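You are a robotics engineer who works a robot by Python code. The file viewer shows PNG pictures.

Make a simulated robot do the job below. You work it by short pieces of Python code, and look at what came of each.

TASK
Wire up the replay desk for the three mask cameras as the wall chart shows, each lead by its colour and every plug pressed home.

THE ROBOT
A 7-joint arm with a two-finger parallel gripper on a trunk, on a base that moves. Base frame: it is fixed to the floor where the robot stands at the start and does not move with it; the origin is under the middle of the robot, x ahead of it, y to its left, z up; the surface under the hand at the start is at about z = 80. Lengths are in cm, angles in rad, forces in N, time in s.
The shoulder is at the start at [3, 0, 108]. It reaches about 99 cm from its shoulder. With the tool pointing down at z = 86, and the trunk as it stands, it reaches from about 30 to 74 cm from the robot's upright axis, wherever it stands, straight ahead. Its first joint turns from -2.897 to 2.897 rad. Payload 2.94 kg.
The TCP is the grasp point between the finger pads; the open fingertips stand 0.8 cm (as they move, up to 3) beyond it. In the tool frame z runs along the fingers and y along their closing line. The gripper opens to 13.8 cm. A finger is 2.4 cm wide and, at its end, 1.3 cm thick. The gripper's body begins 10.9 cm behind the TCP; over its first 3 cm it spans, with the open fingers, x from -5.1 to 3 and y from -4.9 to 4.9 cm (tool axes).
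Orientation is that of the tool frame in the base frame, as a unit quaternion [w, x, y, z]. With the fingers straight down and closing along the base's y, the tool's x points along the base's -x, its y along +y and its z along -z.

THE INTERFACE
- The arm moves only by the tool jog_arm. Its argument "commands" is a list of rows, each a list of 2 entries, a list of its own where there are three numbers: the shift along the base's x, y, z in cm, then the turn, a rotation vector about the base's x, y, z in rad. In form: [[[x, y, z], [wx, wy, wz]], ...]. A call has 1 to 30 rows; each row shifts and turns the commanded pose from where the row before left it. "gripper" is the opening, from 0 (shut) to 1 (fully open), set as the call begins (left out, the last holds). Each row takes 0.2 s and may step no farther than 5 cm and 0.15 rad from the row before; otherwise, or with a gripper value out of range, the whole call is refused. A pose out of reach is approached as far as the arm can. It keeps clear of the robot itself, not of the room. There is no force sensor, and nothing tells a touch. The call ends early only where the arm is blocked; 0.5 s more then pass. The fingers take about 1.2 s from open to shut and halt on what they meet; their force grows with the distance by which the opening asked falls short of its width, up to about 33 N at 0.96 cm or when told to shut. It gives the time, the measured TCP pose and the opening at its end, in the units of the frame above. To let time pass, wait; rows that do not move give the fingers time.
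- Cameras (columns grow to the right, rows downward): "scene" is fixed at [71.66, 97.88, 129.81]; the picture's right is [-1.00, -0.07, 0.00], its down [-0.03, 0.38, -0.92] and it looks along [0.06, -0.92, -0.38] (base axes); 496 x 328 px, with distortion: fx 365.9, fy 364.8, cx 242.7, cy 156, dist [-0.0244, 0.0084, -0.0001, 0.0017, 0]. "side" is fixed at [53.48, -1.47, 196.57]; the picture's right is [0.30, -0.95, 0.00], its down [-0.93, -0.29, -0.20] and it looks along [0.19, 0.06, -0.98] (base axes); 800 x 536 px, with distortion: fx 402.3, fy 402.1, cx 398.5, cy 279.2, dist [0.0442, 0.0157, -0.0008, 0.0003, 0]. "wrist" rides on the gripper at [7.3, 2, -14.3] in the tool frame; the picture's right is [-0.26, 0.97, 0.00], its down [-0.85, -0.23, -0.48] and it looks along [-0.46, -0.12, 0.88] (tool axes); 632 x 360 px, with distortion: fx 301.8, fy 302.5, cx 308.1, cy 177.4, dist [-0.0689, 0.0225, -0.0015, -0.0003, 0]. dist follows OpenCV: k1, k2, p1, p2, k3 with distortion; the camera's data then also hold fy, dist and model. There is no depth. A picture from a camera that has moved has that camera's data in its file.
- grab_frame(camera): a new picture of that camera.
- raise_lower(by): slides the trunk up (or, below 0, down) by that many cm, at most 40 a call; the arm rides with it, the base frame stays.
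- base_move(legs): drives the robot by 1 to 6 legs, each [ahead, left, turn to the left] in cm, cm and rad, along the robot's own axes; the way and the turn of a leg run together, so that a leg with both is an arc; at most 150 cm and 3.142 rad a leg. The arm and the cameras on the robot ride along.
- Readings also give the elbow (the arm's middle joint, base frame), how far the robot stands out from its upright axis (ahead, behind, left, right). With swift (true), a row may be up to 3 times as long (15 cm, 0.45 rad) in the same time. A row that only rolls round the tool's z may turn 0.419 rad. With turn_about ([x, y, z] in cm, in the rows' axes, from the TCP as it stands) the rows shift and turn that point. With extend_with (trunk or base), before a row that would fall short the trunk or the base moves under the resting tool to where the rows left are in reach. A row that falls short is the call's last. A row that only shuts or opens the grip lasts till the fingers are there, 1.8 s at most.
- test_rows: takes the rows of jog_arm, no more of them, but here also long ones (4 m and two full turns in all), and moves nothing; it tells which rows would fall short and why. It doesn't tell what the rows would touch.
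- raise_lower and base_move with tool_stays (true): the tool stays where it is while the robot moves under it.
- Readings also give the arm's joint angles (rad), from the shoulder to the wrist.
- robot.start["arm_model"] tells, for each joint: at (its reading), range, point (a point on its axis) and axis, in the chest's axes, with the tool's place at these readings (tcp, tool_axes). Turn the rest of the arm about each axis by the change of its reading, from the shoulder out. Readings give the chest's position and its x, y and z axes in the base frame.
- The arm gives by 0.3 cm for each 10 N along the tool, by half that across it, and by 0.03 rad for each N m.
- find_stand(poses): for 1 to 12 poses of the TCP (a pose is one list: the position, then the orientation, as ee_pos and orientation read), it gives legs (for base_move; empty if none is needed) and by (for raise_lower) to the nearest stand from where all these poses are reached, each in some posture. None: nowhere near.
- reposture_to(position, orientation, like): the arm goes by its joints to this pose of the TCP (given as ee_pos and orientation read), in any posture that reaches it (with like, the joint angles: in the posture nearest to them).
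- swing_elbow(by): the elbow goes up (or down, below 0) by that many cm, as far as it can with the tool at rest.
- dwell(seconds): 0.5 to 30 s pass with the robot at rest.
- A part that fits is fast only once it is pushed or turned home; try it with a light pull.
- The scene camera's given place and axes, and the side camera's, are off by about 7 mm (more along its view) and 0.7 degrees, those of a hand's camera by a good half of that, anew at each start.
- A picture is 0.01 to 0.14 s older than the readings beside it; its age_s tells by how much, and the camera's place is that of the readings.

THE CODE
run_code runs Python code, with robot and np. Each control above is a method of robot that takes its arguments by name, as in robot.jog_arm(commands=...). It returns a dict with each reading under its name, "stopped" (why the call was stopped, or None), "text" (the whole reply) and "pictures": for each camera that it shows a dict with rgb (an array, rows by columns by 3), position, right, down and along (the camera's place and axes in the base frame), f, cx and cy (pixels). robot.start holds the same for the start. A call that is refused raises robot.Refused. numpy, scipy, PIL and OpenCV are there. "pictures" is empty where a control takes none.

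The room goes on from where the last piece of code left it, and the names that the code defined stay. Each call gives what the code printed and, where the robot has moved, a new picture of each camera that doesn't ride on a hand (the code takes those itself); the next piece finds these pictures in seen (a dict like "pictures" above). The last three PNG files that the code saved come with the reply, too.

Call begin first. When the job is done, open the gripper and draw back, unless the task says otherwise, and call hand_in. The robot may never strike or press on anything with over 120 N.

Request:
begin()

```text
The code runs in /workdir/runs/start0.
time: 0.0
ee_pos: [44.49, -0.86, 106.89]
orientation: [0.0, 0.001, 1.0, 0.001]
width: 13.78
joint angles: [-0.089, 0.119, -0.122, 1.819, 0.016, 1.206, -0.037]
elbow: [10.78, 0.26, 143.7]
trunk travel left (down, up): [-30.0, 15.4]
robot x, y, heading: [-0.33, -0.07, -0.003]
stands out: [49.6, 28.3, 28.3, 28.3]
chest position: [0.05, 0.06, 107.91]
chest axes: [[1.0, 0.0, 0.0], [0.0, 1.0, 0.0], [0.0, 0.0, 1.0]]
at 0 s; pictures: scene, side
```

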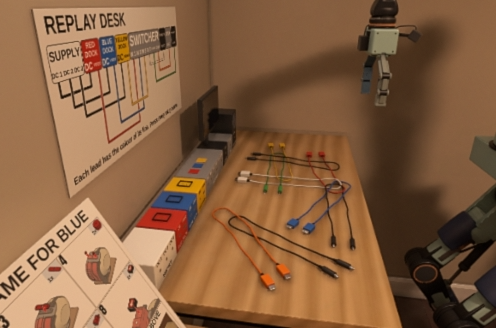

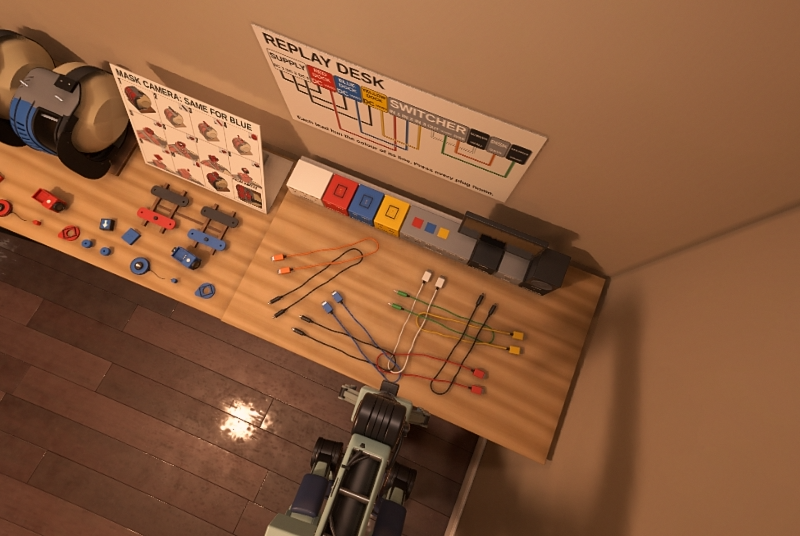

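```python
from PIL import Image
import cv2, json
print({k:v for k,v in robot.start.items() if k not in ('pictures','text')})
print(robot.start['text'])
for c in ['scene','side','wrist']:
    r=robot.grab_frame(camera=c)
    p=r['pictures'][c]
    print(c,{k:v for k,v in p.items() if k!='rgb'})
    im=Image.fromarray(p['rgb'])
    im.resize((im.width*2,im.height*2),Image.LANCZOS).save(c+'.png')
```

```text
{'stopped': None, 'time': 0.0, 'ee_pos': [44.49, -0.86, 106.89], 'orientation': [0.0, 0.001, 1.0, 0.001], 'width': 13.78, 'joint angles': [-0.089, 0.119, -0.122, 1.819, 0.016, 1.206, -0.037], 'elbow': [10.78, 0.26, 143.7], 'trunk travel left (down, up)': [-30.0, 15.4], 'robot x, y, heading': [-0.33, -0.07, -0.003], 'stands out': [49.6, 28.3, 28.3, 28.3], 'chest position': [0.05, 0.06, 107.91], 'chest axes': [[1.0, 0.0, 0.0], [0.0, 1.0, 0.0], [0.0, 0.0, 1.0]], 'arm_model': {'at': [-0.08954, 0.11798, -0.1213, 1.81916, 0.01553, 1.20515, -0.03648], 'range': [[-2.86234, 2.86234], [-1.46608, 2.05949], [-2.56563, 2.56563], [0.03491, 2.56563], [-2.86234, 2.86234], [-2.00713, 2.00713], [-3.00197, 3.00197]], 'point': [[3.0, 0.0, -14.0], [3.0, 0.0, 0.0], [4.27, 0.11, 10.72], [10.62, 0.27, 35.35], [22.29, -0.11, 34.54], [44.51, -0.91, 26.03], [44.51, -0.91, 19.03]], 'axis': [[0.0, 0.0, -1.0], [-0.0894, 0.996, 0.0], [0.1173, 0.0105, 0.993], [0.031, 0.9994, -0.0142], [0.9333, -0.034, -0.3574], [0.0365, 0.9993, 0.0002], [0.0001, 0.0002, -1.0]], 'slides': [False, False, False, False, False, False, False], 'tcp': [44.51, -0.91, -1.17], 'tool_axes': [[-1.0, 0.0, -0.0001], [0.0, 1.0, 0.0002], [0.0001, 0.0002, -1.0]]}}
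time: 0.0
ee_pos: [44.49, -0.86, 106.89]
orientation: [0.0, 0.001, 1.0, 0.001]
width: 13.78
joint angles: [-0.089, 0.119, -0.122, 1.819, 0.016, 1.206, -0.037]
elbow: [10.78, 0.26, 143.7]
trunk travel left (down, up): [-30.0, 15.4]
robot x, y, heading: [-0.33, -0.07, -0.003]
stands out: [49.6, 28.3, 28.3, 28.3]
chest position: [0.05, 0.06, 107.91]
chest axes: [[1.0, 0.0, 0.0], [0.0, 1.0, 0.0], [0.0, 0.0, 1.0]]
scene {'position': array([ 71.66,  97.88, 129.81]), 'right': array([-0.9979, -0.065 ,  0.    ]), 'down': array([-0.025 ,  0.3839, -0.923 ]), 'along': array([ 0.06  , -0.9211, -0.3847]), 'f': 365.9, 'cx': 242.7, 'cy': 156.0, 'fy': 364.8, 'dist': array([-0.0244,  0.0084, -0.0001,  0.0017,  0.    ]), 'model': 'radial', 'age_s': 0.023}
side {'position': array([ 53.48,  -1.47, 196.57]), 'right': array([ 0.2996, -0.9541,  0.    ]), 'down': array([-0.9342, -0.2933, -0.2032]), 'along': array([ 0.1939,  0.0609, -0.9791]), 'f': 402.3, 'cx': 398.5, 'cy': 279.2, 'fy': 402.1, 'dist': array([ 0.0442,  0.0157, -0.0008,  0.0003,  0.    ]), 'model': 'radial', 'age_s': 0.018}
wrist {'position': array([ 36.96,   1.21, 121.16]), 'right': array([ 2.627e-01,  9.649e-01, -6.000e-04]), 'down': array([ 0.8491, -0.2309,  0.475 ]), 'along': array([ 0.4581, -0.1253, -0.88  ]), 'f': 301.8, 'cx': 308.1, 'cy': 177.4, 'fy': 302.5, 'dist': array([-0.0689,  0.0225, -0.0015, -0.0003,  0.    ]), 'model': 'radial', 'age_s': 0.018}
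at 0 s; pictures: scene.png, side.png, wrist.png
```

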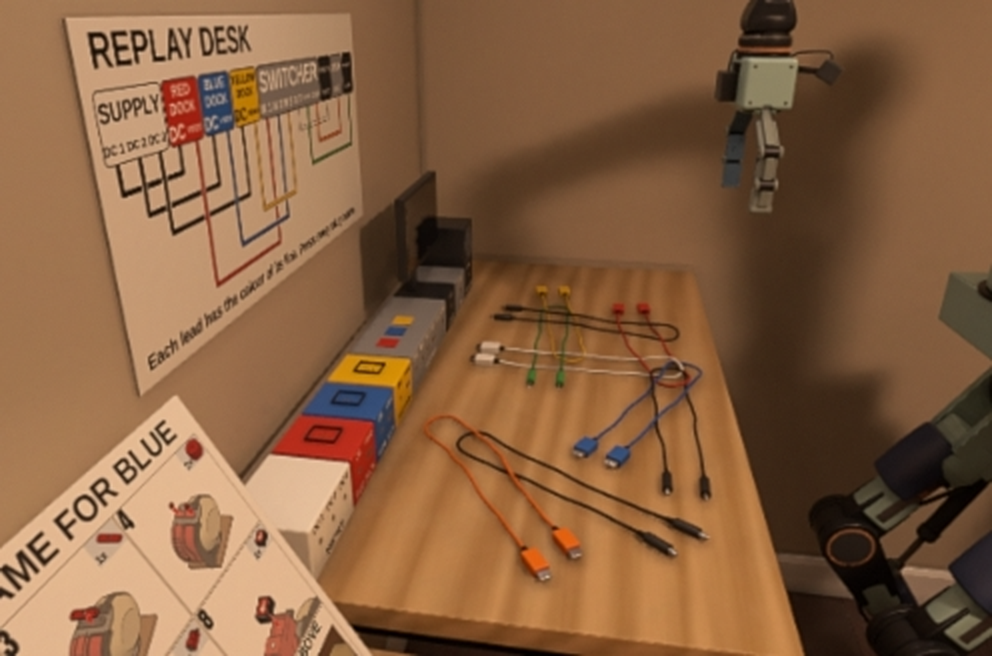

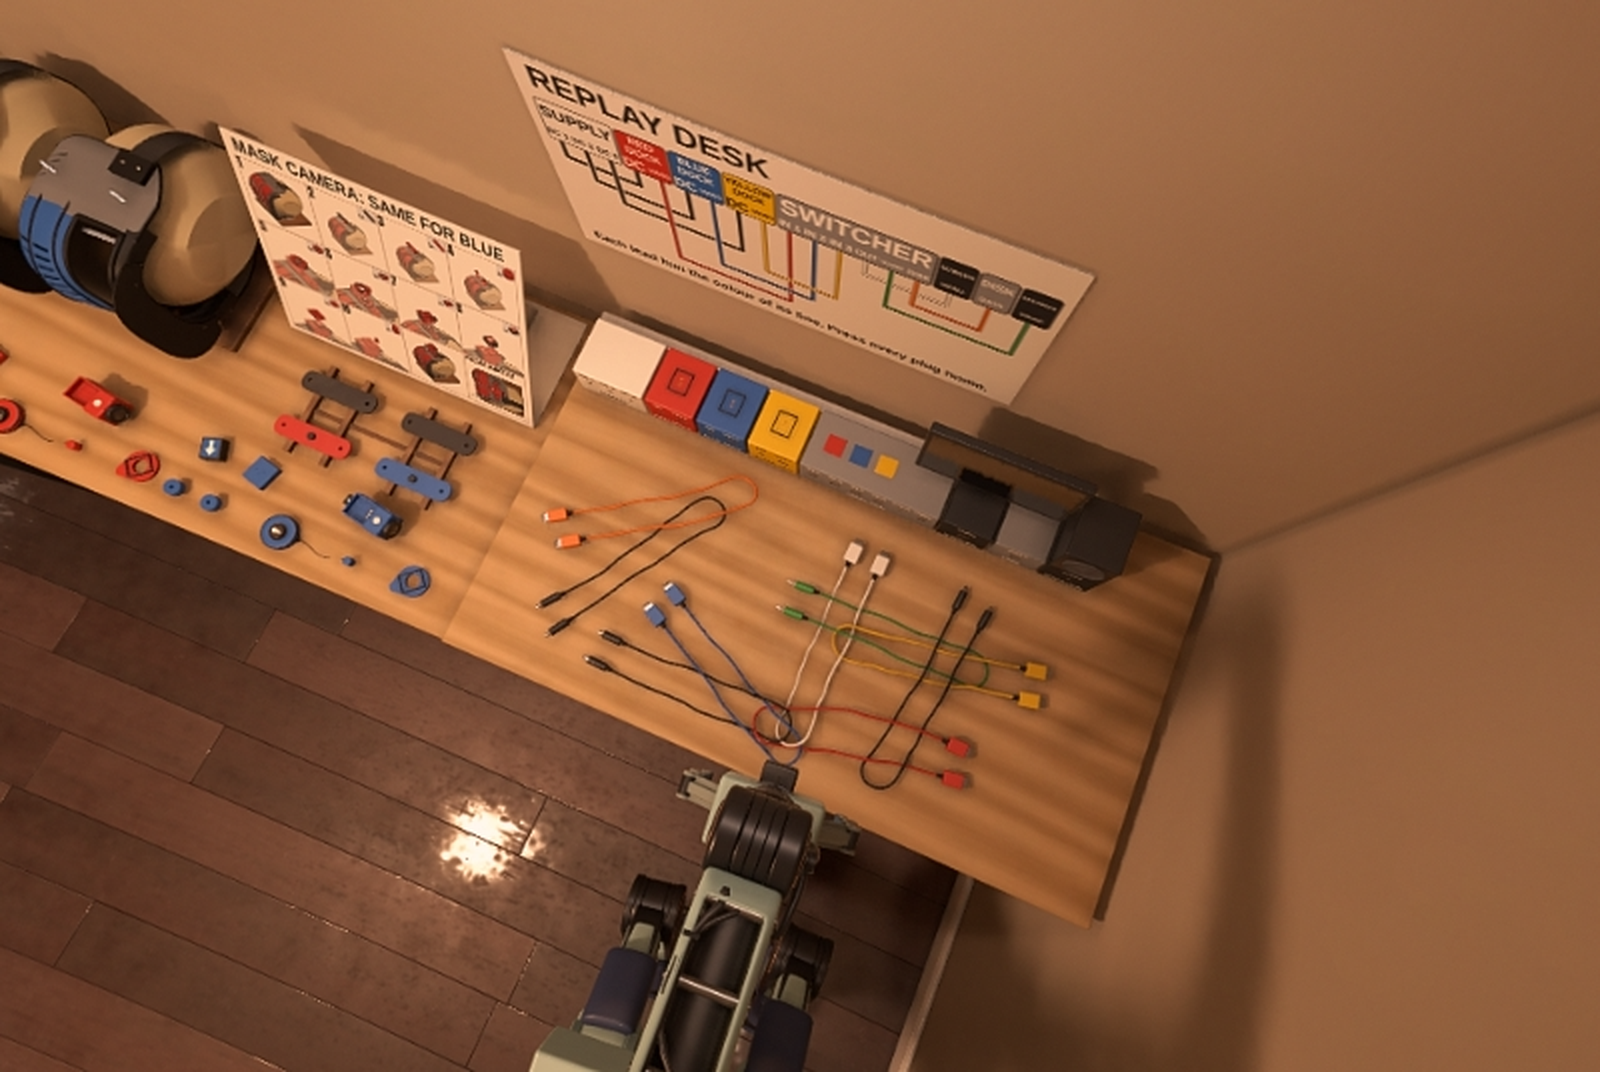

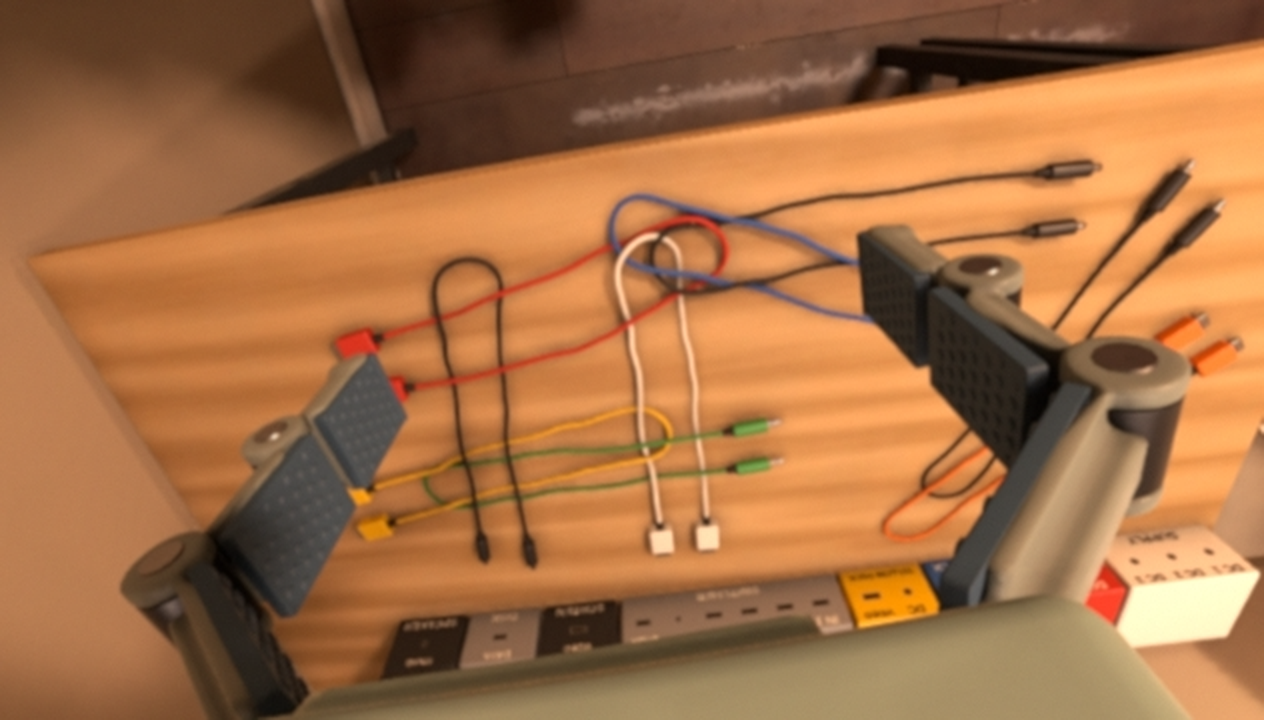

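```python
from scipy.spatial.transform import Rotation as Rot
import pickle, time
np.set_printoptions(precision=3,suppress=True)
def Kd(p):
    K=np.array([[p['f'],0,p['cx']],[0,p.get('fy',p['f']),p['cy']],[0,0,1.]])
    return K,np.array(p['dist'],float)
def camR(p):
    return np.array([p['right'],p['down'],p['along']],float).T
def ray(p,uv):
    K,d=Kd(p)
    n=cv2.undistortPoints(np.array([[uv]],float),K,d)[0,0]
    v=camR(p)@np.array([n[0],n[1],1.]); return np.array(p['position'],float),v/np.linalg.norm(v)
def onz(p,uv,z):
    o,v=ray(p,uv); return o+v*(z-o[2])/v[2]
def proj(p,X):
    K,d=Kd(p); X=np.atleast_2d(np.array(X,float))
    c=(X-np.array(p['position']))@camR(p)
    uv,_=cv2.projectPoints(c,np.zeros(3),np.zeros(3),K,d)
    return uv[:,0,:]
def tri(obs):
    A=np.zeros((3,3));b=np.zeros(3)
    for p,uv in obs:
        o,v=ray(p,uv);M=np.eye(3)-np.outer(v,v);A+=M;b+=M@o
    X=np.linalg.solve(A,b)
    return X,[np.round(proj(p,X)[0]-np.array(uv),1) for p,uv in obs]
def q2R(q): return Rot.from_quat([q[1],q[2],q[3],q[0]]).as_matrix()
def R2q(R):
    q=Rot.from_matrix(R).as_quat(); return [q[3],q[0],q[1],q[2]]
S={}
def grab(c='wrist'):
    r=robot.grab_frame(camera=c); p=r['pictures'][c]
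    if 'ee_pos' in r:
        p['ee']=np.array(r['ee_pos']);p['R']=q2R(r['orientation']);p['width']=r['width']
    return p
r=robot.grab_frame(camera='wrist'); print({k:v for k,v in r.items() if k!='pictures'})
W0=grab();SD0=grab('side');SC0=grab('scene')
for n,uv in dict(frontleft=(443,638),frontright=(1092,925),backright=(1218,555),supplyFL=(580,385),speakerFR=(1090,592)).items():
    print(n,onz(SD0,(uv[0]/2,uv[1]/2),80))
print(tri([(SD0,(1092/2,925/2)),(W0,(27/2,258/2)),(SC0,(693/2,266/2))]))
print(tri([(SD0,(853/2,552/2)),(W0,(707/2,537/2)),(SC0,(485/2,358/2))]))
print(tri([(SD0,(803/2,587/2)),(W0,(752/2,467/2)),(SC0,(530/2,376/2))]))
print('chart',tri([(SD0,(503/2,48/2)),(SC0,(66/2,17/2))]),tri([(SD0,(1097/2,272/2)),(SC0,(350/2,14/2))]),tri([(SD0,(1017/2,403/2)),(SC0,(363/2,218/2))]))
print('supply top FL', tri([(SD0,(573/2,368/2)),(W0,(1258/2,572/2))]))
```

```text
{'stopped': None, 'text': 'taken', 'taken': ''}
frontleft [50.15 50.82 80.  ]
frontright [ 40.689 -46.671  80.   ]
backright [ 95.458 -52.776  80.   ]
supplyFL [92.574 45.838 80.   ]
speakerFR [ 84.574 -36.473  80.   ]
(array([ 39.464, -45.832,  80.499]), [array([-3.5,  4.2]), array([-5.6,  5.3]), array([-2.3,  1.4])])
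(array([78.92 , -1.689, 80.649]), [array([-1.4,  2.7]), array([-0.7,  1.4]), array([-2.3, -0.1])])
(array([71.9  ,  3.701, 80.588]), [array([-1. ,  2.3]), array([-0.2,  1.3]), array([-1.9, -0. ])])
chart (array([105.426,  44.041, 129.561]), [array([0.3, 1. ]), array([-1. , -0.8])]) (array([ 99.411, -15.34 , 129.537]), [array([-0.7,  3.7]), array([-1.9, -1.2])]) (array([ 99.912, -16.325,  98.557]), [array([-0.8,  3.5]), array([-2.6, -1.1])])
supply top FL (array([92.951, 46.057, 84.909]), [array([-1.2,  0.2]), array([-2.2,  0.8])])
at 0 s; pictures: none, as the robot has not moved
```

```python
ST=dict(robot.start)
def upd(r):
    global ST
    ST={k:v for k,v in r.items() if k!='pictures'}
    if r.get('stopped'): print('STOPPED',r['stopped'])
    return r
def pose(): return np.array(ST['ee_pos'],float),q2R(ST['orientation'])
def grab(c='wrist'):
    p=robot.grab_frame(camera=c)['pictures'][c]
    p['ee'],p['R']=pose();p['width']=ST['width']
    return p
p0,R0=pose()
Rc=R0.T@camR(W0); tc=R0.T@(W0['position']-p0)
print(Rc,tc)
def rows_to(p,R,p1,R1,step=4.0,ang=0.12):
    d=np.array(p1,float)-p; w=Rot.from_matrix(R1@R.T).as_rotvec()
    n=int(max(1,np.ceil(np.linalg.norm(d)/step),np.ceil(np.linalg.norm(w)/ang)))
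    return [[(d/n).tolist(),(w/n).tolist()] for _ in range(n)]
def goto(p1,R1=None,step=4.0,ang=0.12,g=None,show=True):
    p,R=pose()
    if R1 is None: R1=R
    rows=rows_to(p,R,p1,R1,step,ang)
    for i in range(0,len(rows),30):
        kw={} if g is None else dict(gripper=float(g))
        r=upd(robot.jog_arm(commands=rows[i:i+30],**kw))
        if r.get('stopped'): break
    p,R=pose()
    if show: print('at',p,'err',p-np.array(p1),'rot err',Rot.from_matrix(R@R1.T).as_rotvec(),'w',ST['width'],'t',ST['time'])
    return r
def test(p1,R1):
    p,R=pose()
    return robot.test_rows(commands=rows_to(p,R,p1,R1,8,0.3)[:30])['text']
Rdown=np.array([[-1,0,0],[0,1,0],[0,0,-1.]])
def Rtool(yaw=0,tilt=0):
    return Rot.from_euler('z',yaw).as_matrix()@Rot.from_euler('y',-tilt).as_matrix()@Rdown
def save(p,name,s=2,rot=True,crop=None):
    im=Image.fromarray(p['rgb'])
    if crop: im=im.crop(crop)
    im=im.resize((int(im.width*s),int(im.height*s)),Image.LANCZOS)
    if rot: im=im.rotate(180)
    im.save(name+'.png')
def look(cam,tgt):
    a=np.array(tgt,float)-cam;a/=np.linalg.norm(a)
    dn=np.array([0,0,1.])-a*a[2];dn/=np.linalg.norm(dn)
    r=np.cross(dn,a)
    Rw=np.array([r,dn,a]).T
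    R=Rot.from_matrix(Rw@Rc.T).as_matrix()
    return np.array(cam)-R@tc,R
pt,Rt=look(np.array([62,18,120.]),[102,14,109])
print(pt,Rt); print(test(pt,Rt))
```

```text
[[-0.261 -0.85  -0.458]
 [ 0.965 -0.228 -0.126]
 [ 0.003 -0.475  0.88 ]] [  7.534   2.083 -14.266]
[ 77.636  16.426 115.798] [[-0.689 -0.085  0.72 ]
 [-0.193  0.979 -0.069]
 [-0.699 -0.187 -0.691]]
every row is in reach
at 0 s; pictures: scene, side
```

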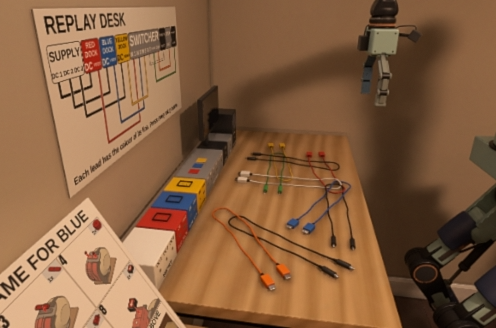

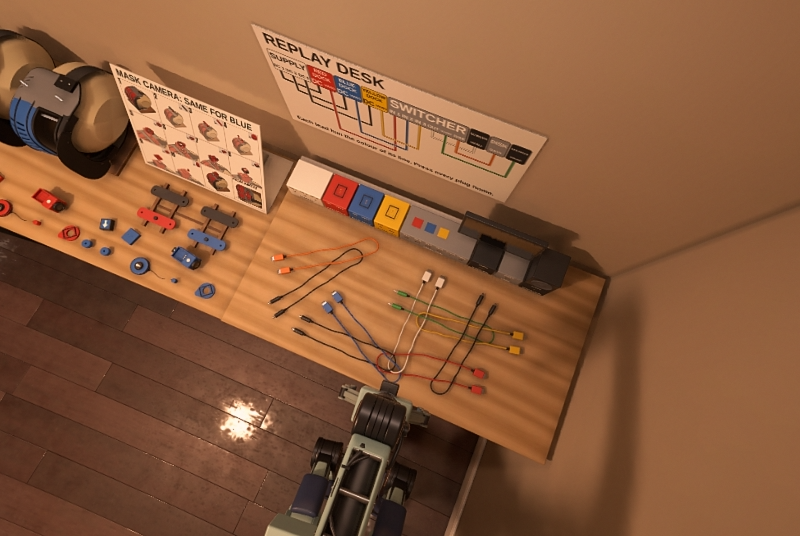

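```python
pt,Rt=look(np.array([66,18,116.]),[102,14,120])
print(pt,test(pt,Rt))
goto(pt,Rt)
C1=grab();save(C1,'w',2.5)
```

```text
[ 82.058  16.205 117.879] every row is in reach
at [ 81.91  16.57 117.8 ] err [-0.148  0.365 -0.079] rot err [0.003 0.003 0.002] w 13.78 t 2.9
at 3 s; pictures: scene, side, w.png
```

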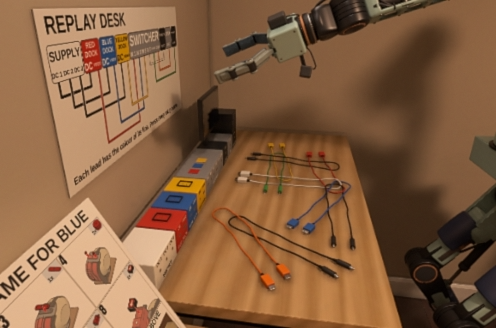

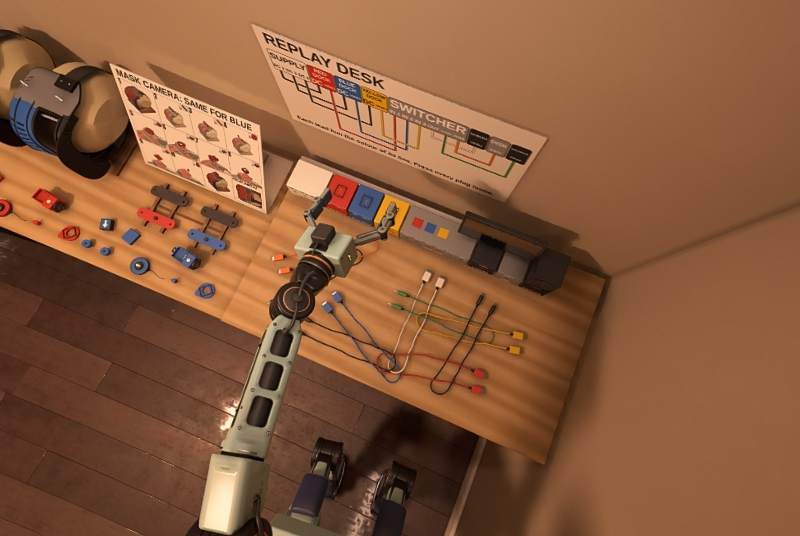

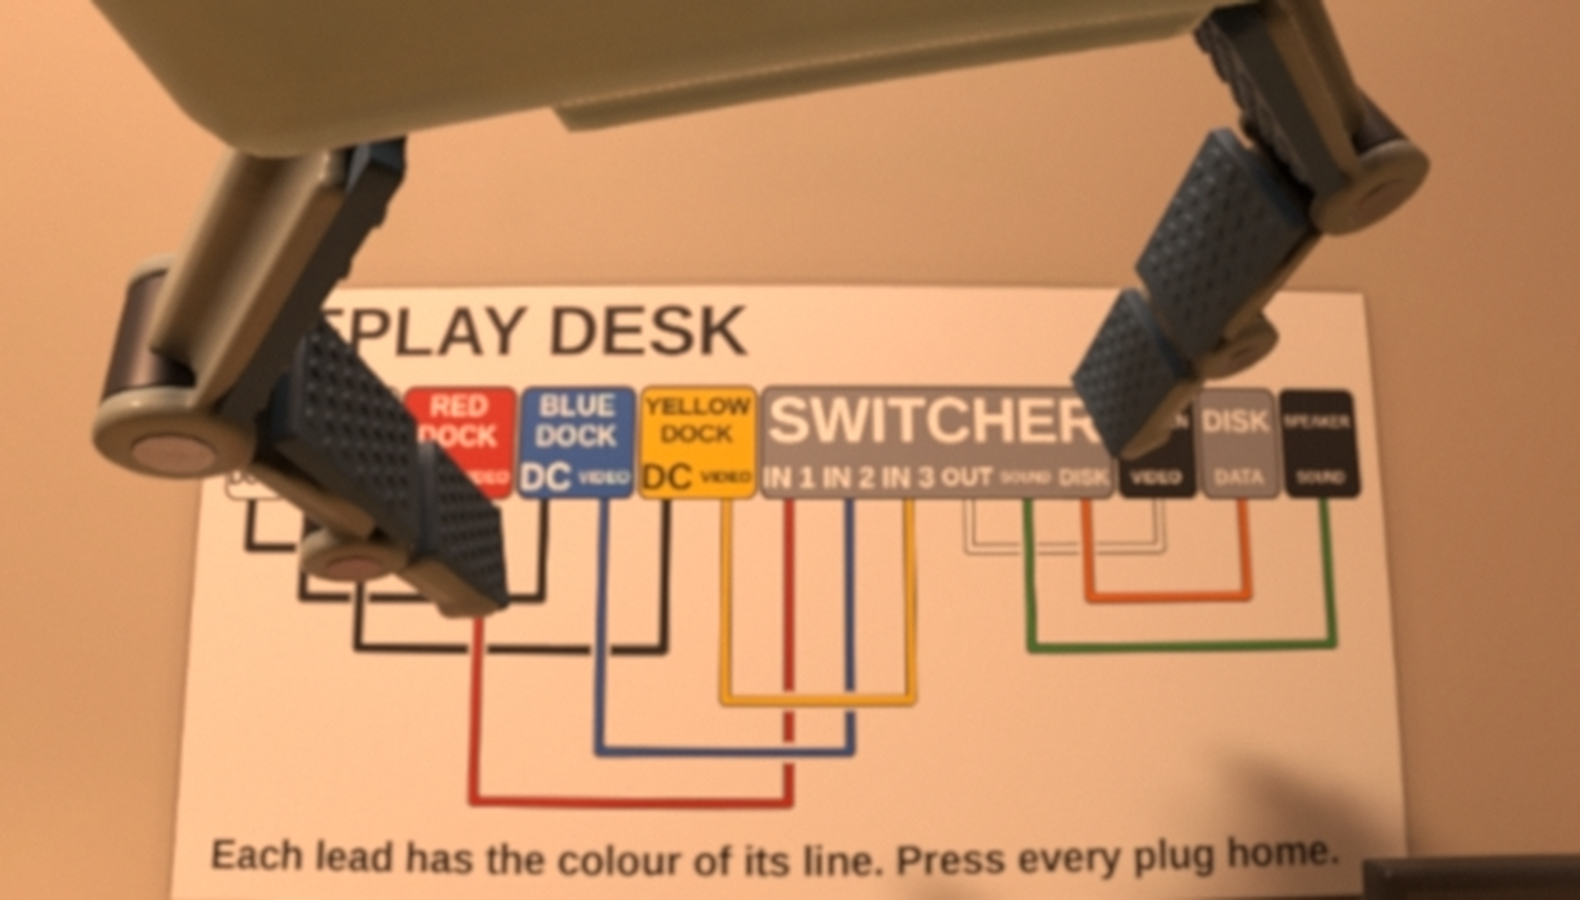

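```python
pt,Rt=look(np.array([68,33,114.]),[104,32,120])
print(test(pt,Rt));goto(pt,Rt)
C2=grab();save(C2,'w0',2)
SV=[]
for i,(cam,tg) in enumerate([([68,33,101],[92,33,89]),([66,14,101],[90,12,89])]):
    pt,Rt=look(np.array(cam,float),tg)
    print(pt,test(pt,Rt));goto(pt,Rt)
    p=grab();SV.append(p);save(p,'w%d'%(i+1),2.5)
print(ST)
```

```text
every row is in reach
at [ 84.36  32.07 116.74] err [ 0.336 -0.474 -0.026] rot err [-0.007 -0.004 -0.009] w 13.78 t 4.3
[82.592 32.99  93.81 ] would fall short: row 3 (row 3: the arm is stretched; short by 1.7 cm and 0.052 rad; no clear posture reaches the last pose from here; it does with the base 10.0 cm ahead and 0.0 to the left; it does with the tool turned by [0.367, -0.262, 0.262] rad about the base axes; with extend_with the robot looks for a place from which the rows are in reach)
at [82.48 32.76 96.2 ] err [-0.112 -0.23   2.39 ] rot err [ 0.005 -0.062  0.   ] w 13.78 t 6.1
[80.55  12.777 93.83 ] every row is in reach
at [80.7  12.87 93.88] err [0.15  0.093 0.05 ] rot err [ 0.001 -0.001  0.004] w 13.78 t 8.0
{'stopped': None, 'text': "time: 8.0\nee_pos: [80.7, 12.87, 93.88]\norientation: [0.298, -0.088, 0.949, -0.05]\nwidth: 13.78\njoint angles: [-0.19, 0.892, 0.061, 1.098, -0.386, 0.592, 0.291]\nelbow: [32.52, 5.84, 127.19]\njoints allow a turn about the tool's z of: [3.316, -3.665]\ntrunk travel left (down, up): [-29.5, 15.9]\nrobot x, y, heading: [-0.33, -0.07, -0.003]\nstands out: [83.1, 28.3, 28.3, 28.3]\nchest position: [-0.05, 0.12, 107.27]\nchest axes: [[1.0, 0.0001, 0.0], [-0.0001, 1.0, -0.0002], [0.0, 0.0002, 1.0]]", 'time': 8.0, 'ee_pos': [80.7, 12.87, 93.88], 'orientation': [0.298, -0.088, 0.949, -0.05], 'width': 13.78, 'joint angles': [-0.19, 0.892, 0.061, 1.098, -0.386, 0.592, 0.291], 'elbow': [32.52, 5.84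, 127.19], "joints allow a turn about the tool's z of": [3.316, -3.665], 'trunk travel left (down, up)': [-29.5, 15.9], 'robot x, y, heading': [-0.33, -0.07, -0.003], 'stands out': [83.1, 28.3, 28.3, 28.3], 'chest position': [-0.05, 0.12, 107.27], 'chest axes': [[1.0, 0.0001, 0.0], [-0.0001, 1.0, -0.0002], [0.0, 0.0002, 1.0]]}
at 8 s; pictures: scene, side, w0.png, w1.png, w2.png
```

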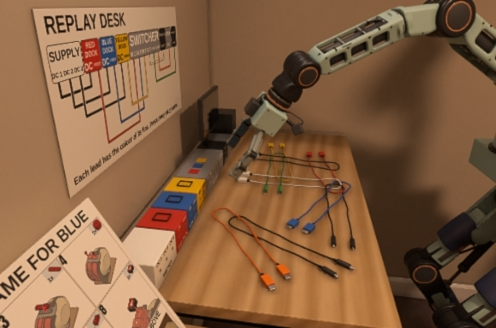

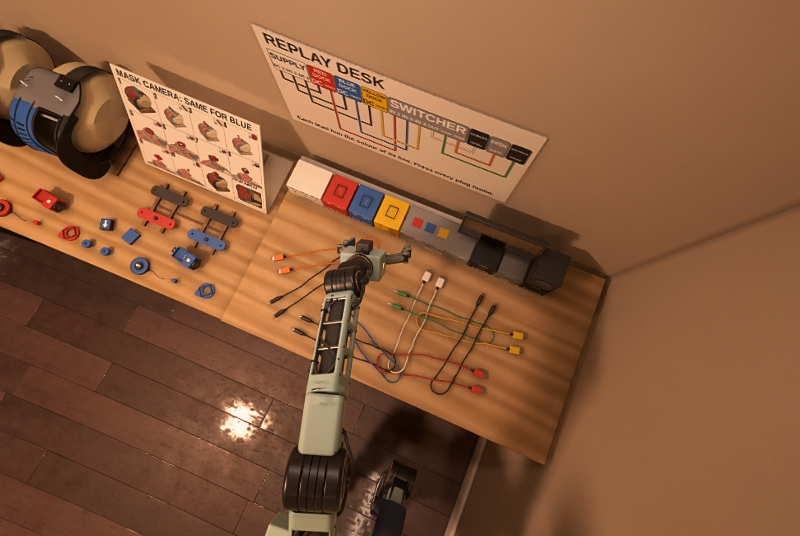

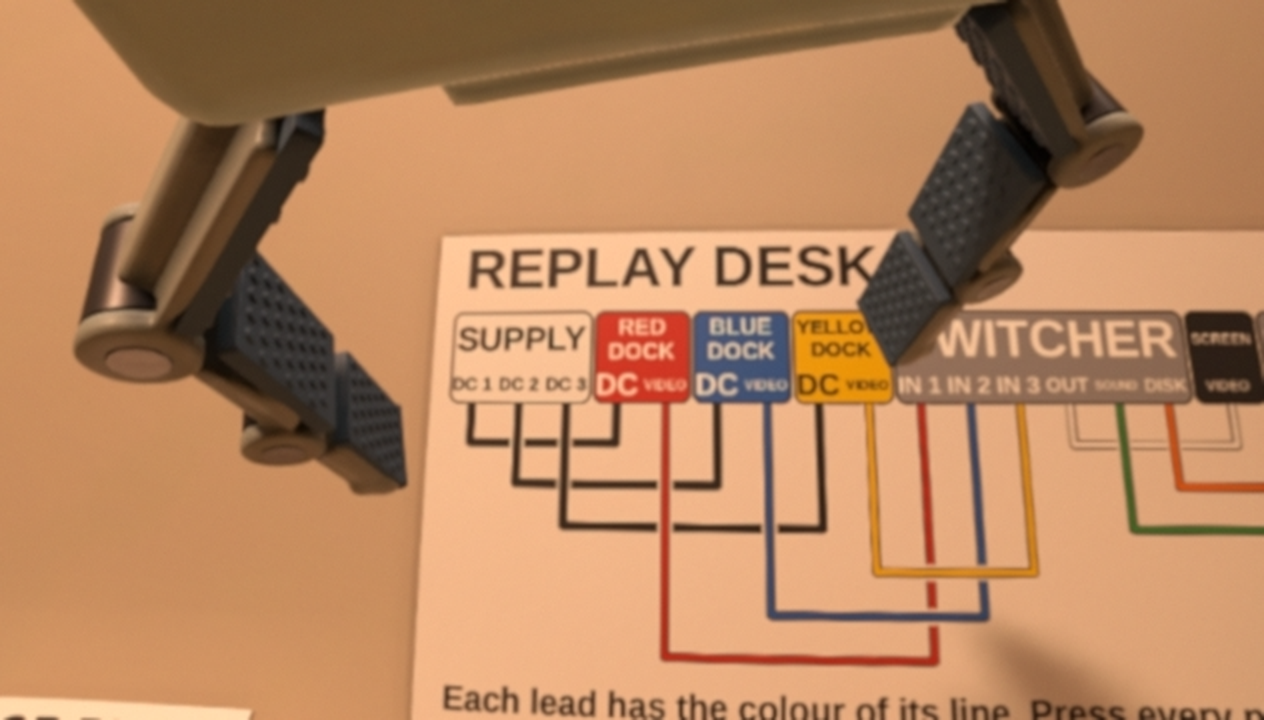

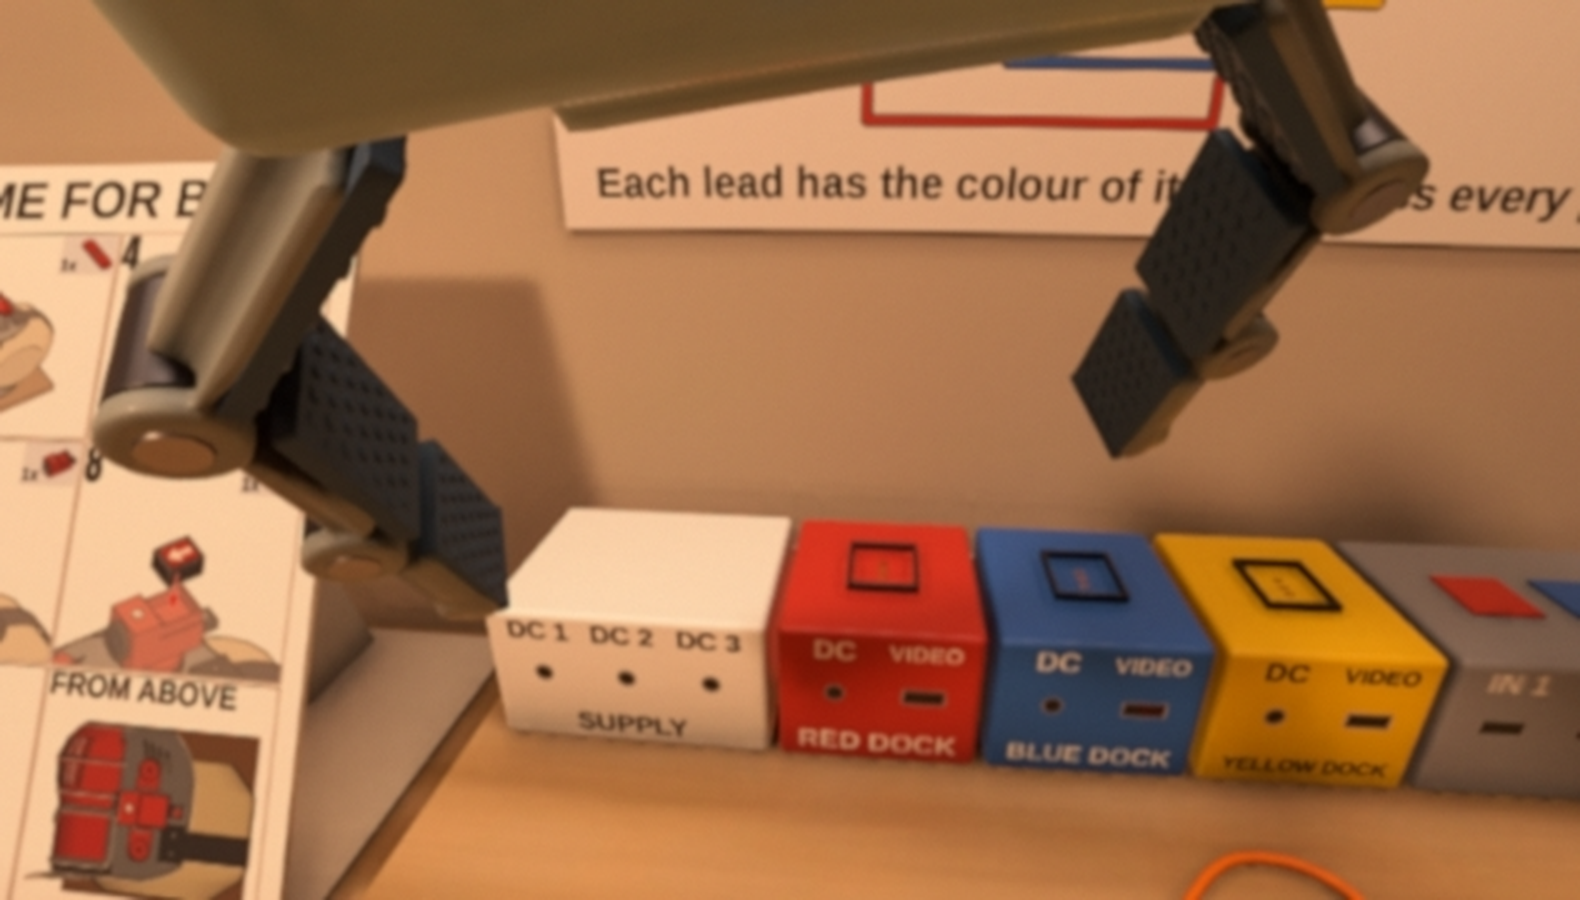

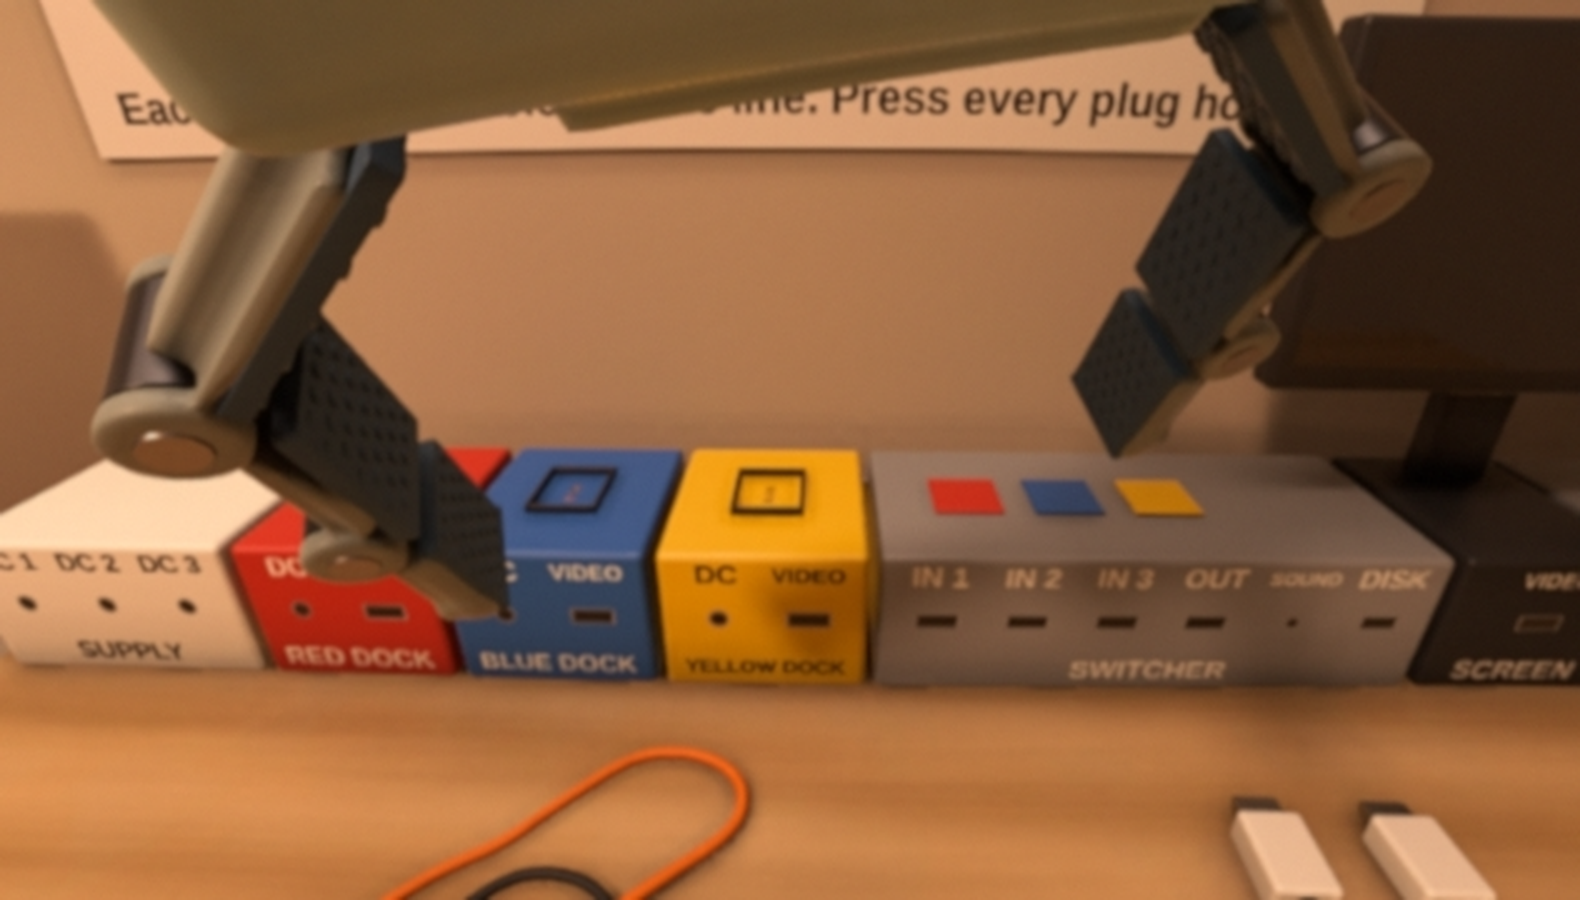

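```python
for i,(cam,tg) in enumerate([([64,-2,101],[88,-5,89]),([62,-20,101],[86,-23,89])]):
    pt,Rt=look(np.array(cam,float),tg)
    print(pt,test(pt,Rt));goto(pt,Rt)
    p=grab();SV.append(p);save(p,'w%d'%(i+1),2.5)
for p in [W0,C1,C2]+SV:
    if 'ee' in p: print(p['R'].T@(p['position']-p['ee']), Rot.from_matrix(p['R'].T@camR(p)@Rc.T).as_rotvec())
def U(x,y,s=2.5): return (631.5-(x+0.5)/s, 359.5-(y+0.5)/s)
print(tri([(SV[0],U(545,672)),(SV[1],U(27,603))]))
print(tri([(SV[0],U(626,678)),(SV[1],U(107,604))]))
print(tri([(SV[0],U(711,684)),(SV[1],U(187,606))]))
print(tri([(SV[0],U(834,692)),(SV[1],U(302,609))]))
print(tri([(SV[0],U(1274,716)),(SV[1],U(719,618))]))
print(tri([(SV[0],U(1368,721)),(SV[1],U(808,620))]))
print(tri([(SV[0],U(1502,728)),(SV[1],U(937,621))]))
print(tri([(SV[0],U(1447,661)),(SV[1],U(867,557))]))
print(tri([(SV[0],U(1400,786)),(SV[1],U(865,682))]))
```

```text
[78.5   -3.823 93.855] every row is in reach
at [78.47 -3.86 93.62] err [-0.03  -0.037 -0.235] rot err [ 0.    -0.002  0.001] w 13.78 t 9.5
[ 76.5   -21.823  93.855] every row is in reach
at [ 76.4  -22.32  93.96] err [-0.1   -0.497  0.105] rot err [-0.002  0.002 -0.007] w 13.78 t 11.0
[  7.318   2.031 -14.448] [-0.002 -0.002  0.001]
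[  7.219   2.002 -14.399] [-0.002 -0.     0.002]
[  7.338   2.254 -14.341] [-0.001 -0.002  0.001]
[  7.569   2.12  -14.448] [-0.001 -0.001  0.001]
[  7.328   1.959 -14.377] [-0.003 -0.001  0.001]
[  7.399   2.038 -14.562] [-0.005 -0.003  0.002]
(array([91.588, 43.613, 83.143]), [array([-0. ,  0.1]), array([ 0.1, -0.1])])
(array([91.325, 40.288, 83.094]), [array([-0. ,  0.2]), array([ 0.1, -0.2])])
(array([90.983, 36.88 , 83.083]), [array([-0. ,  0.2]), array([ 0.1, -0.2])])
(array([90.557, 32.101, 83.028]), [array([0. , 0.2]), array([ 0.1, -0.1])])
(array([89.003, 15.686, 82.91 ]), [array([0. , 0.3]), array([ 0. , -0.3])])
(array([88.572, 12.329, 82.95 ]), [array([0. , 0.2]), array([ 0. , -0.2])])
(array([88.143,  7.477, 82.897]), [array([0. , 0.4]), array([ 0. , -0.3])])
(array([88.602, 10.17 , 85.633]), [array([0. , 0.4]), array([ 0. , -0.4])])
(array([88.535, 10.059, 79.694]), [array([0. , 0.4]), array([ 0. , -0.4])])
at 11 s; pictures: scene, side, w1.png, w2.png
```

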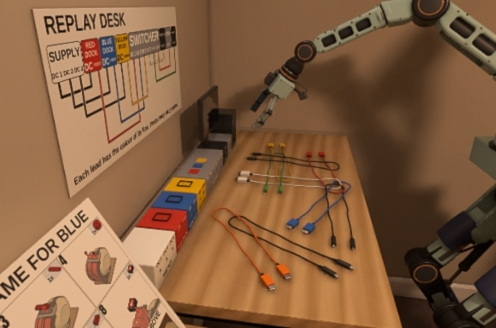

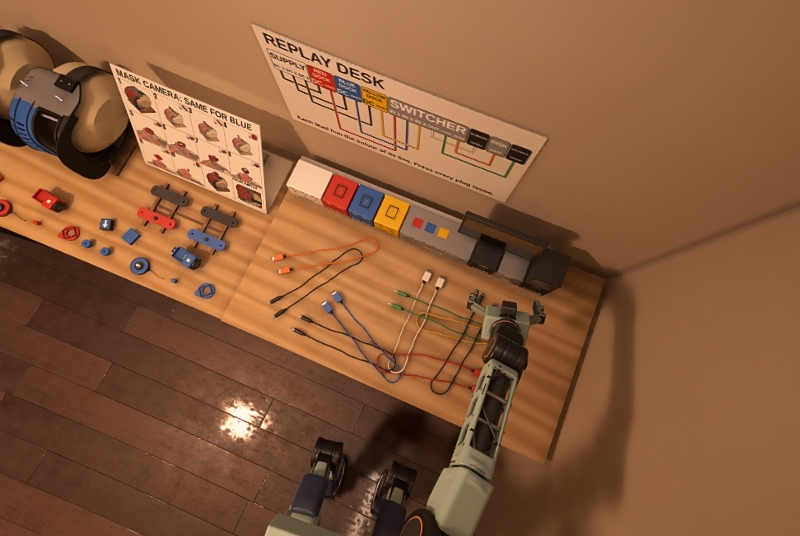

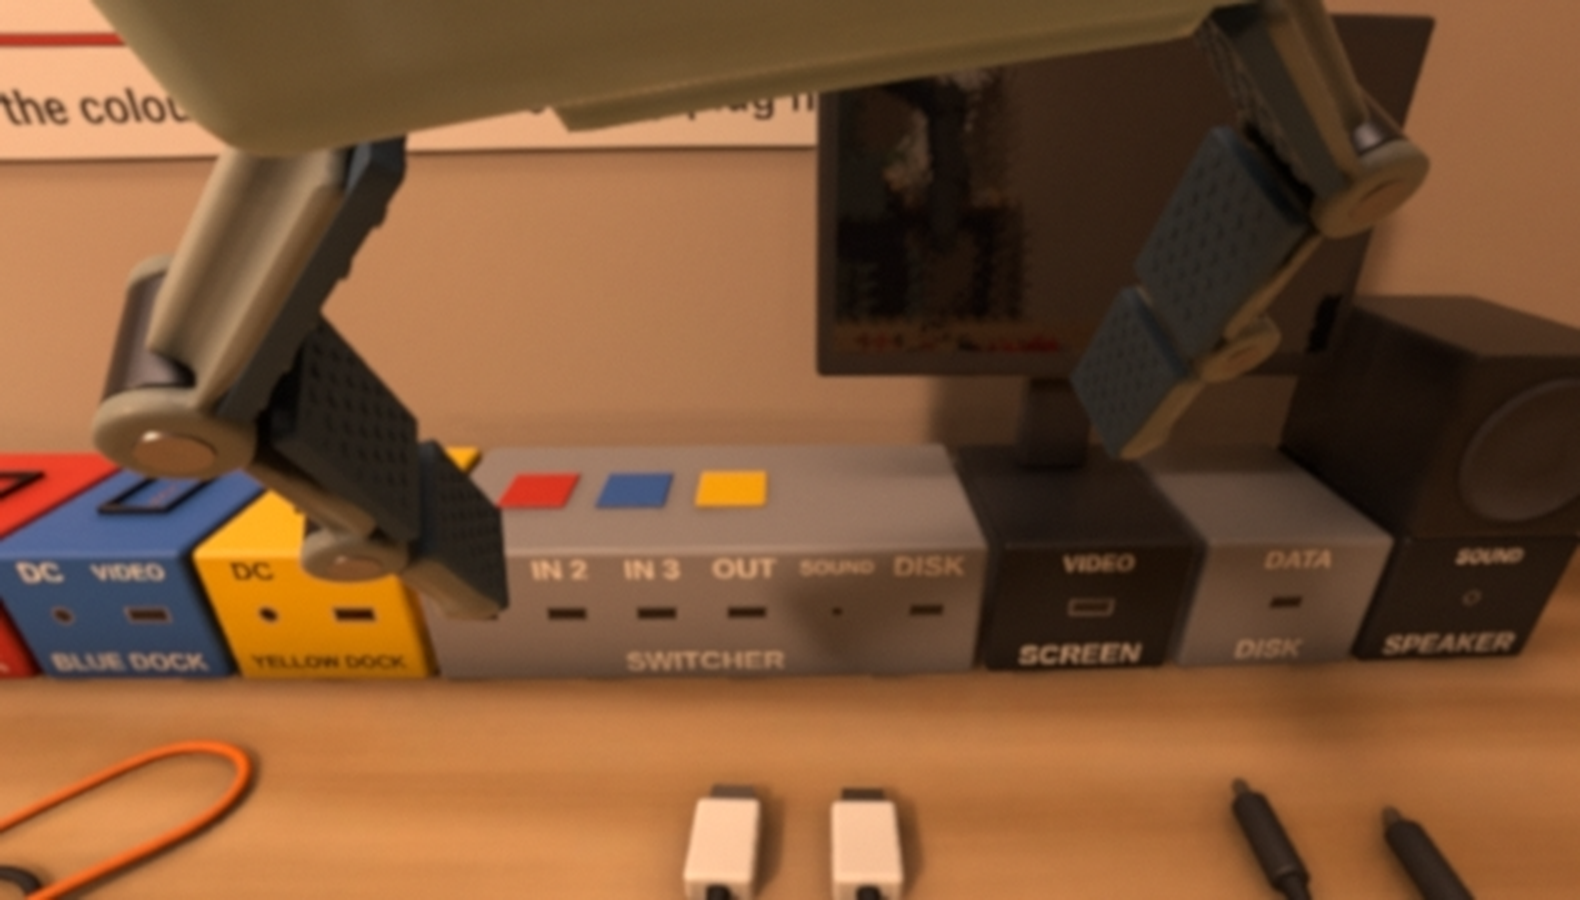

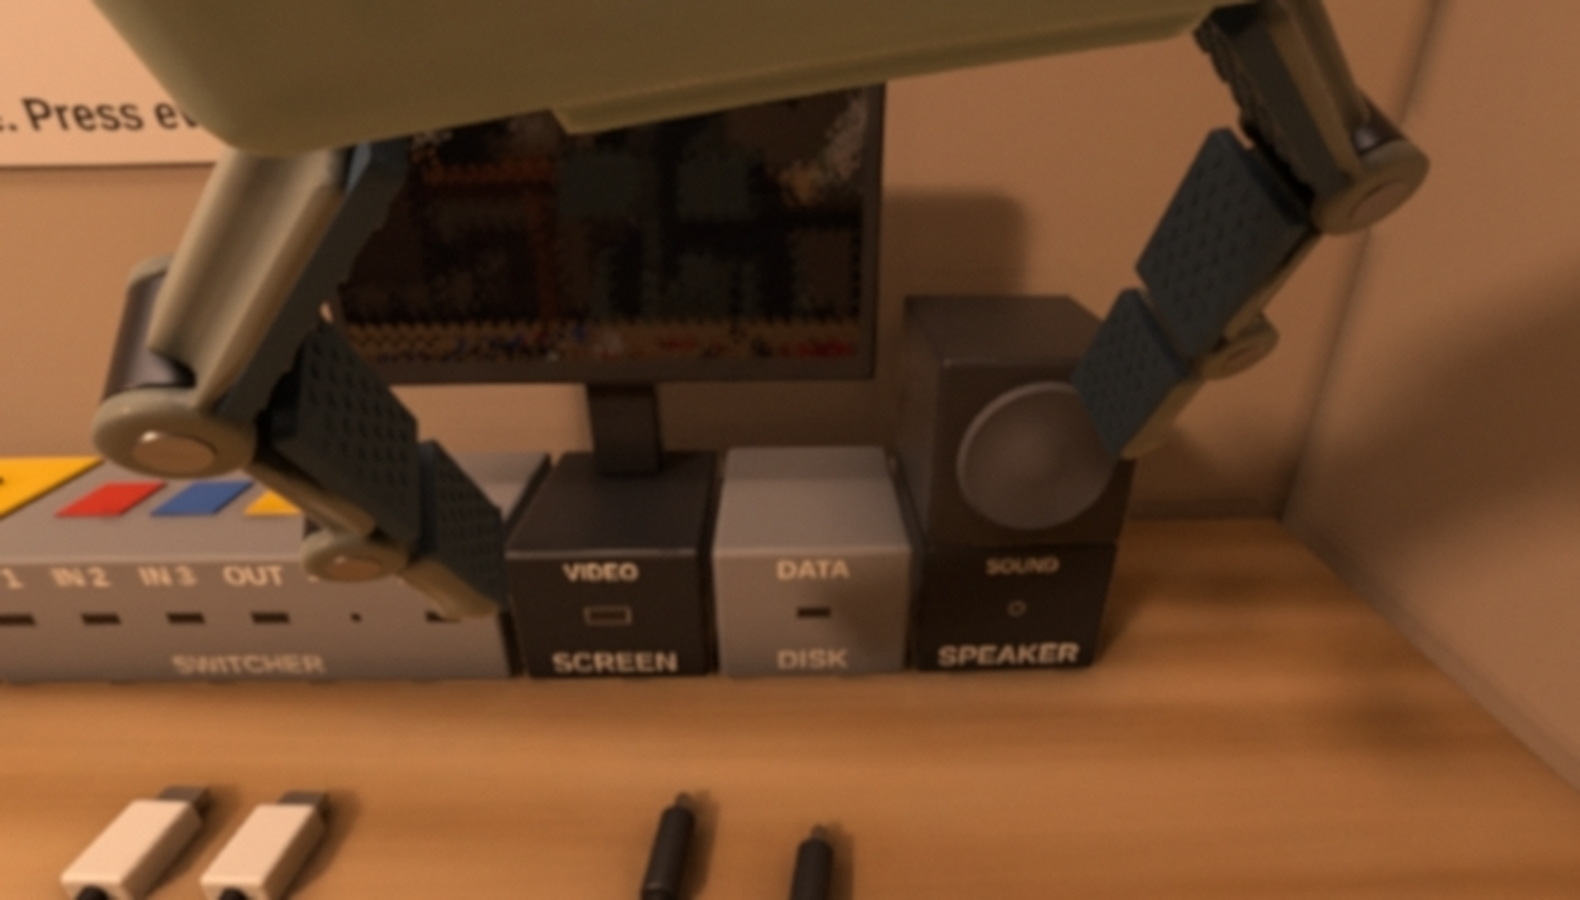

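```python
tc=np.array([7.35,2.04,-14.42])
Rc=Rot.from_matrix(Rc).as_matrix()
Rc=Rot.from_rotvec([-0.002,-0.0013,0.0012]).as_matrix()@Rc
def cpose(p=None):
    if p is None: p=robot.grab_frame(camera='wrist')['pictures']['wrist']
    R=Rot.from_matrix(camR(p)@Rc.T).as_matrix()
    return np.array(p['position'])-R@tc,R
goto([46,0,106],Rtool(0,0))
for k in range(3):
    print(cpose()[0],ST['ee_pos'],Rot.from_matrix(cpose()[1]@Rdown.T).as_rotvec())
    upd(robot.jog_arm(commands=[[[0,0,0],[0,0,0]]]))
for d in [[0.5,0,0],[-0.5,0,0],[0,0.1,0],[0,0.1,0],[0,-0.2,0],[0,0,0.1],[0,0,-0.1]]:
    upd(robot.jog_arm(commands=[[d,[0,0,0]]]))
    print(d,cpose()[0],ST['ee_pos'],Rot.from_matrix(cpose()[1]@Rdown.T).as_rotvec(),ST['time'])
A=-0.095
nv=np.array([np.cos(A),np.sin(A),0]);vv=np.array([-np.sin(A),np.cos(A),0]);zv=np.array([0,0,1.])
def base_to(n,v,**kw):
    x,y,h=ST['robot x, y, heading']
    t=n*nv+v*vv; d=t[:2]-np.array([x,y])
    a=d[0]*np.cos(h)+d[1]*np.sin(h); l=-d[0]*np.sin(h)+d[1]*np.cos(h)
    dh=A-h
    legs=[[float(a),float(l),0.0]]
    if abs(dh)>0.02: legs.append([0,0,float(dh)])
    r=upd(robot.base_move(legs=legs,**kw))
    x,y,h=ST['robot x, y, heading']; print('base n,v,h',nv[:2]@[x,y],vv[:2]@[x,y],h)
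    return r
base_to(12,10)
print(ST['text'])
```

```text
at [ 45.54   0.52 106.  ] err [-0.46  0.52  0.  ] rot err [-0.002 -0.006  0.   ] w 13.78 t 13.5
[ 45.585   0.588 105.857] [45.54, 0.52, 106.0] [ 0.    -0.004  0.   ]
[ 45.571   0.543 105.921] [45.56, 0.5, 106.01] [ 0.    -0.001  0.   ]
[ 45.577   0.532 105.912] [45.57, 0.49, 106.0] [ 0.001 -0.     0.   ]
[0.5, 0, 0] [ 46.3     0.429 105.906] [46.17, 0.43, 106.01] [0.002 0.    0.   ] 15.0
[-0.5, 0, 0] [ 45.82    0.295 105.997] [45.83, 0.39, 106.05] [ 0.002 -0.003  0.   ] 15.4
[0, 0.1, 0] [ 45.733   0.449 105.987] [45.9, 0.5, 105.98] [0.002 0.001 0.001] 15.9
[0, 0.1, 0] [ 45.985   0.68  105.698] [45.97, 0.68, 105.99] [ 0.002 -0.     0.   ] 16.6
[0, -0.2, 0] [ 45.861   0.435 105.821] [46.02, 0.59, 105.9] [ 0.002 -0.002  0.   ] 17.1
[0, 0, 0.1] [ 45.897   0.395 105.905] [46.03, 0.47, 106.04] [ 0.002  0.    -0.001] 17.7
[0, 0, -0.1] [ 45.994   0.387 105.829] [46.04, 0.53, 105.92] [-0.    -0.001 -0.002] 18.3
base n,v,h 12.530884943857153 10.495971728421058 -0.09
time: 20.4
ee_pos: [59.06, 5.5, 106.03]
orientation: [0.001, 0.045, 0.999, 0.001]
width: 13.78
joint angles: [0.349, 0.178, 0.407, 1.785, -0.073, 1.194, 0.077]
elbow: [25.36, 6.15, 142.75]
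trunk travel left (down, up): [-30.0, 15.4]
robot x, y, heading: [13.47, 9.26, -0.09]
stands out: [51.2, 28.3, 28.3, 28.3]
chest position: [13.22, 9.22, 108.13]
chest axes: [[0.9959, -0.0904, -0.0001], [0.0904, 0.9959, -0.0001], [0.0001, 0.0001, 1.0]]
at 20 s; pictures: scene, side
```

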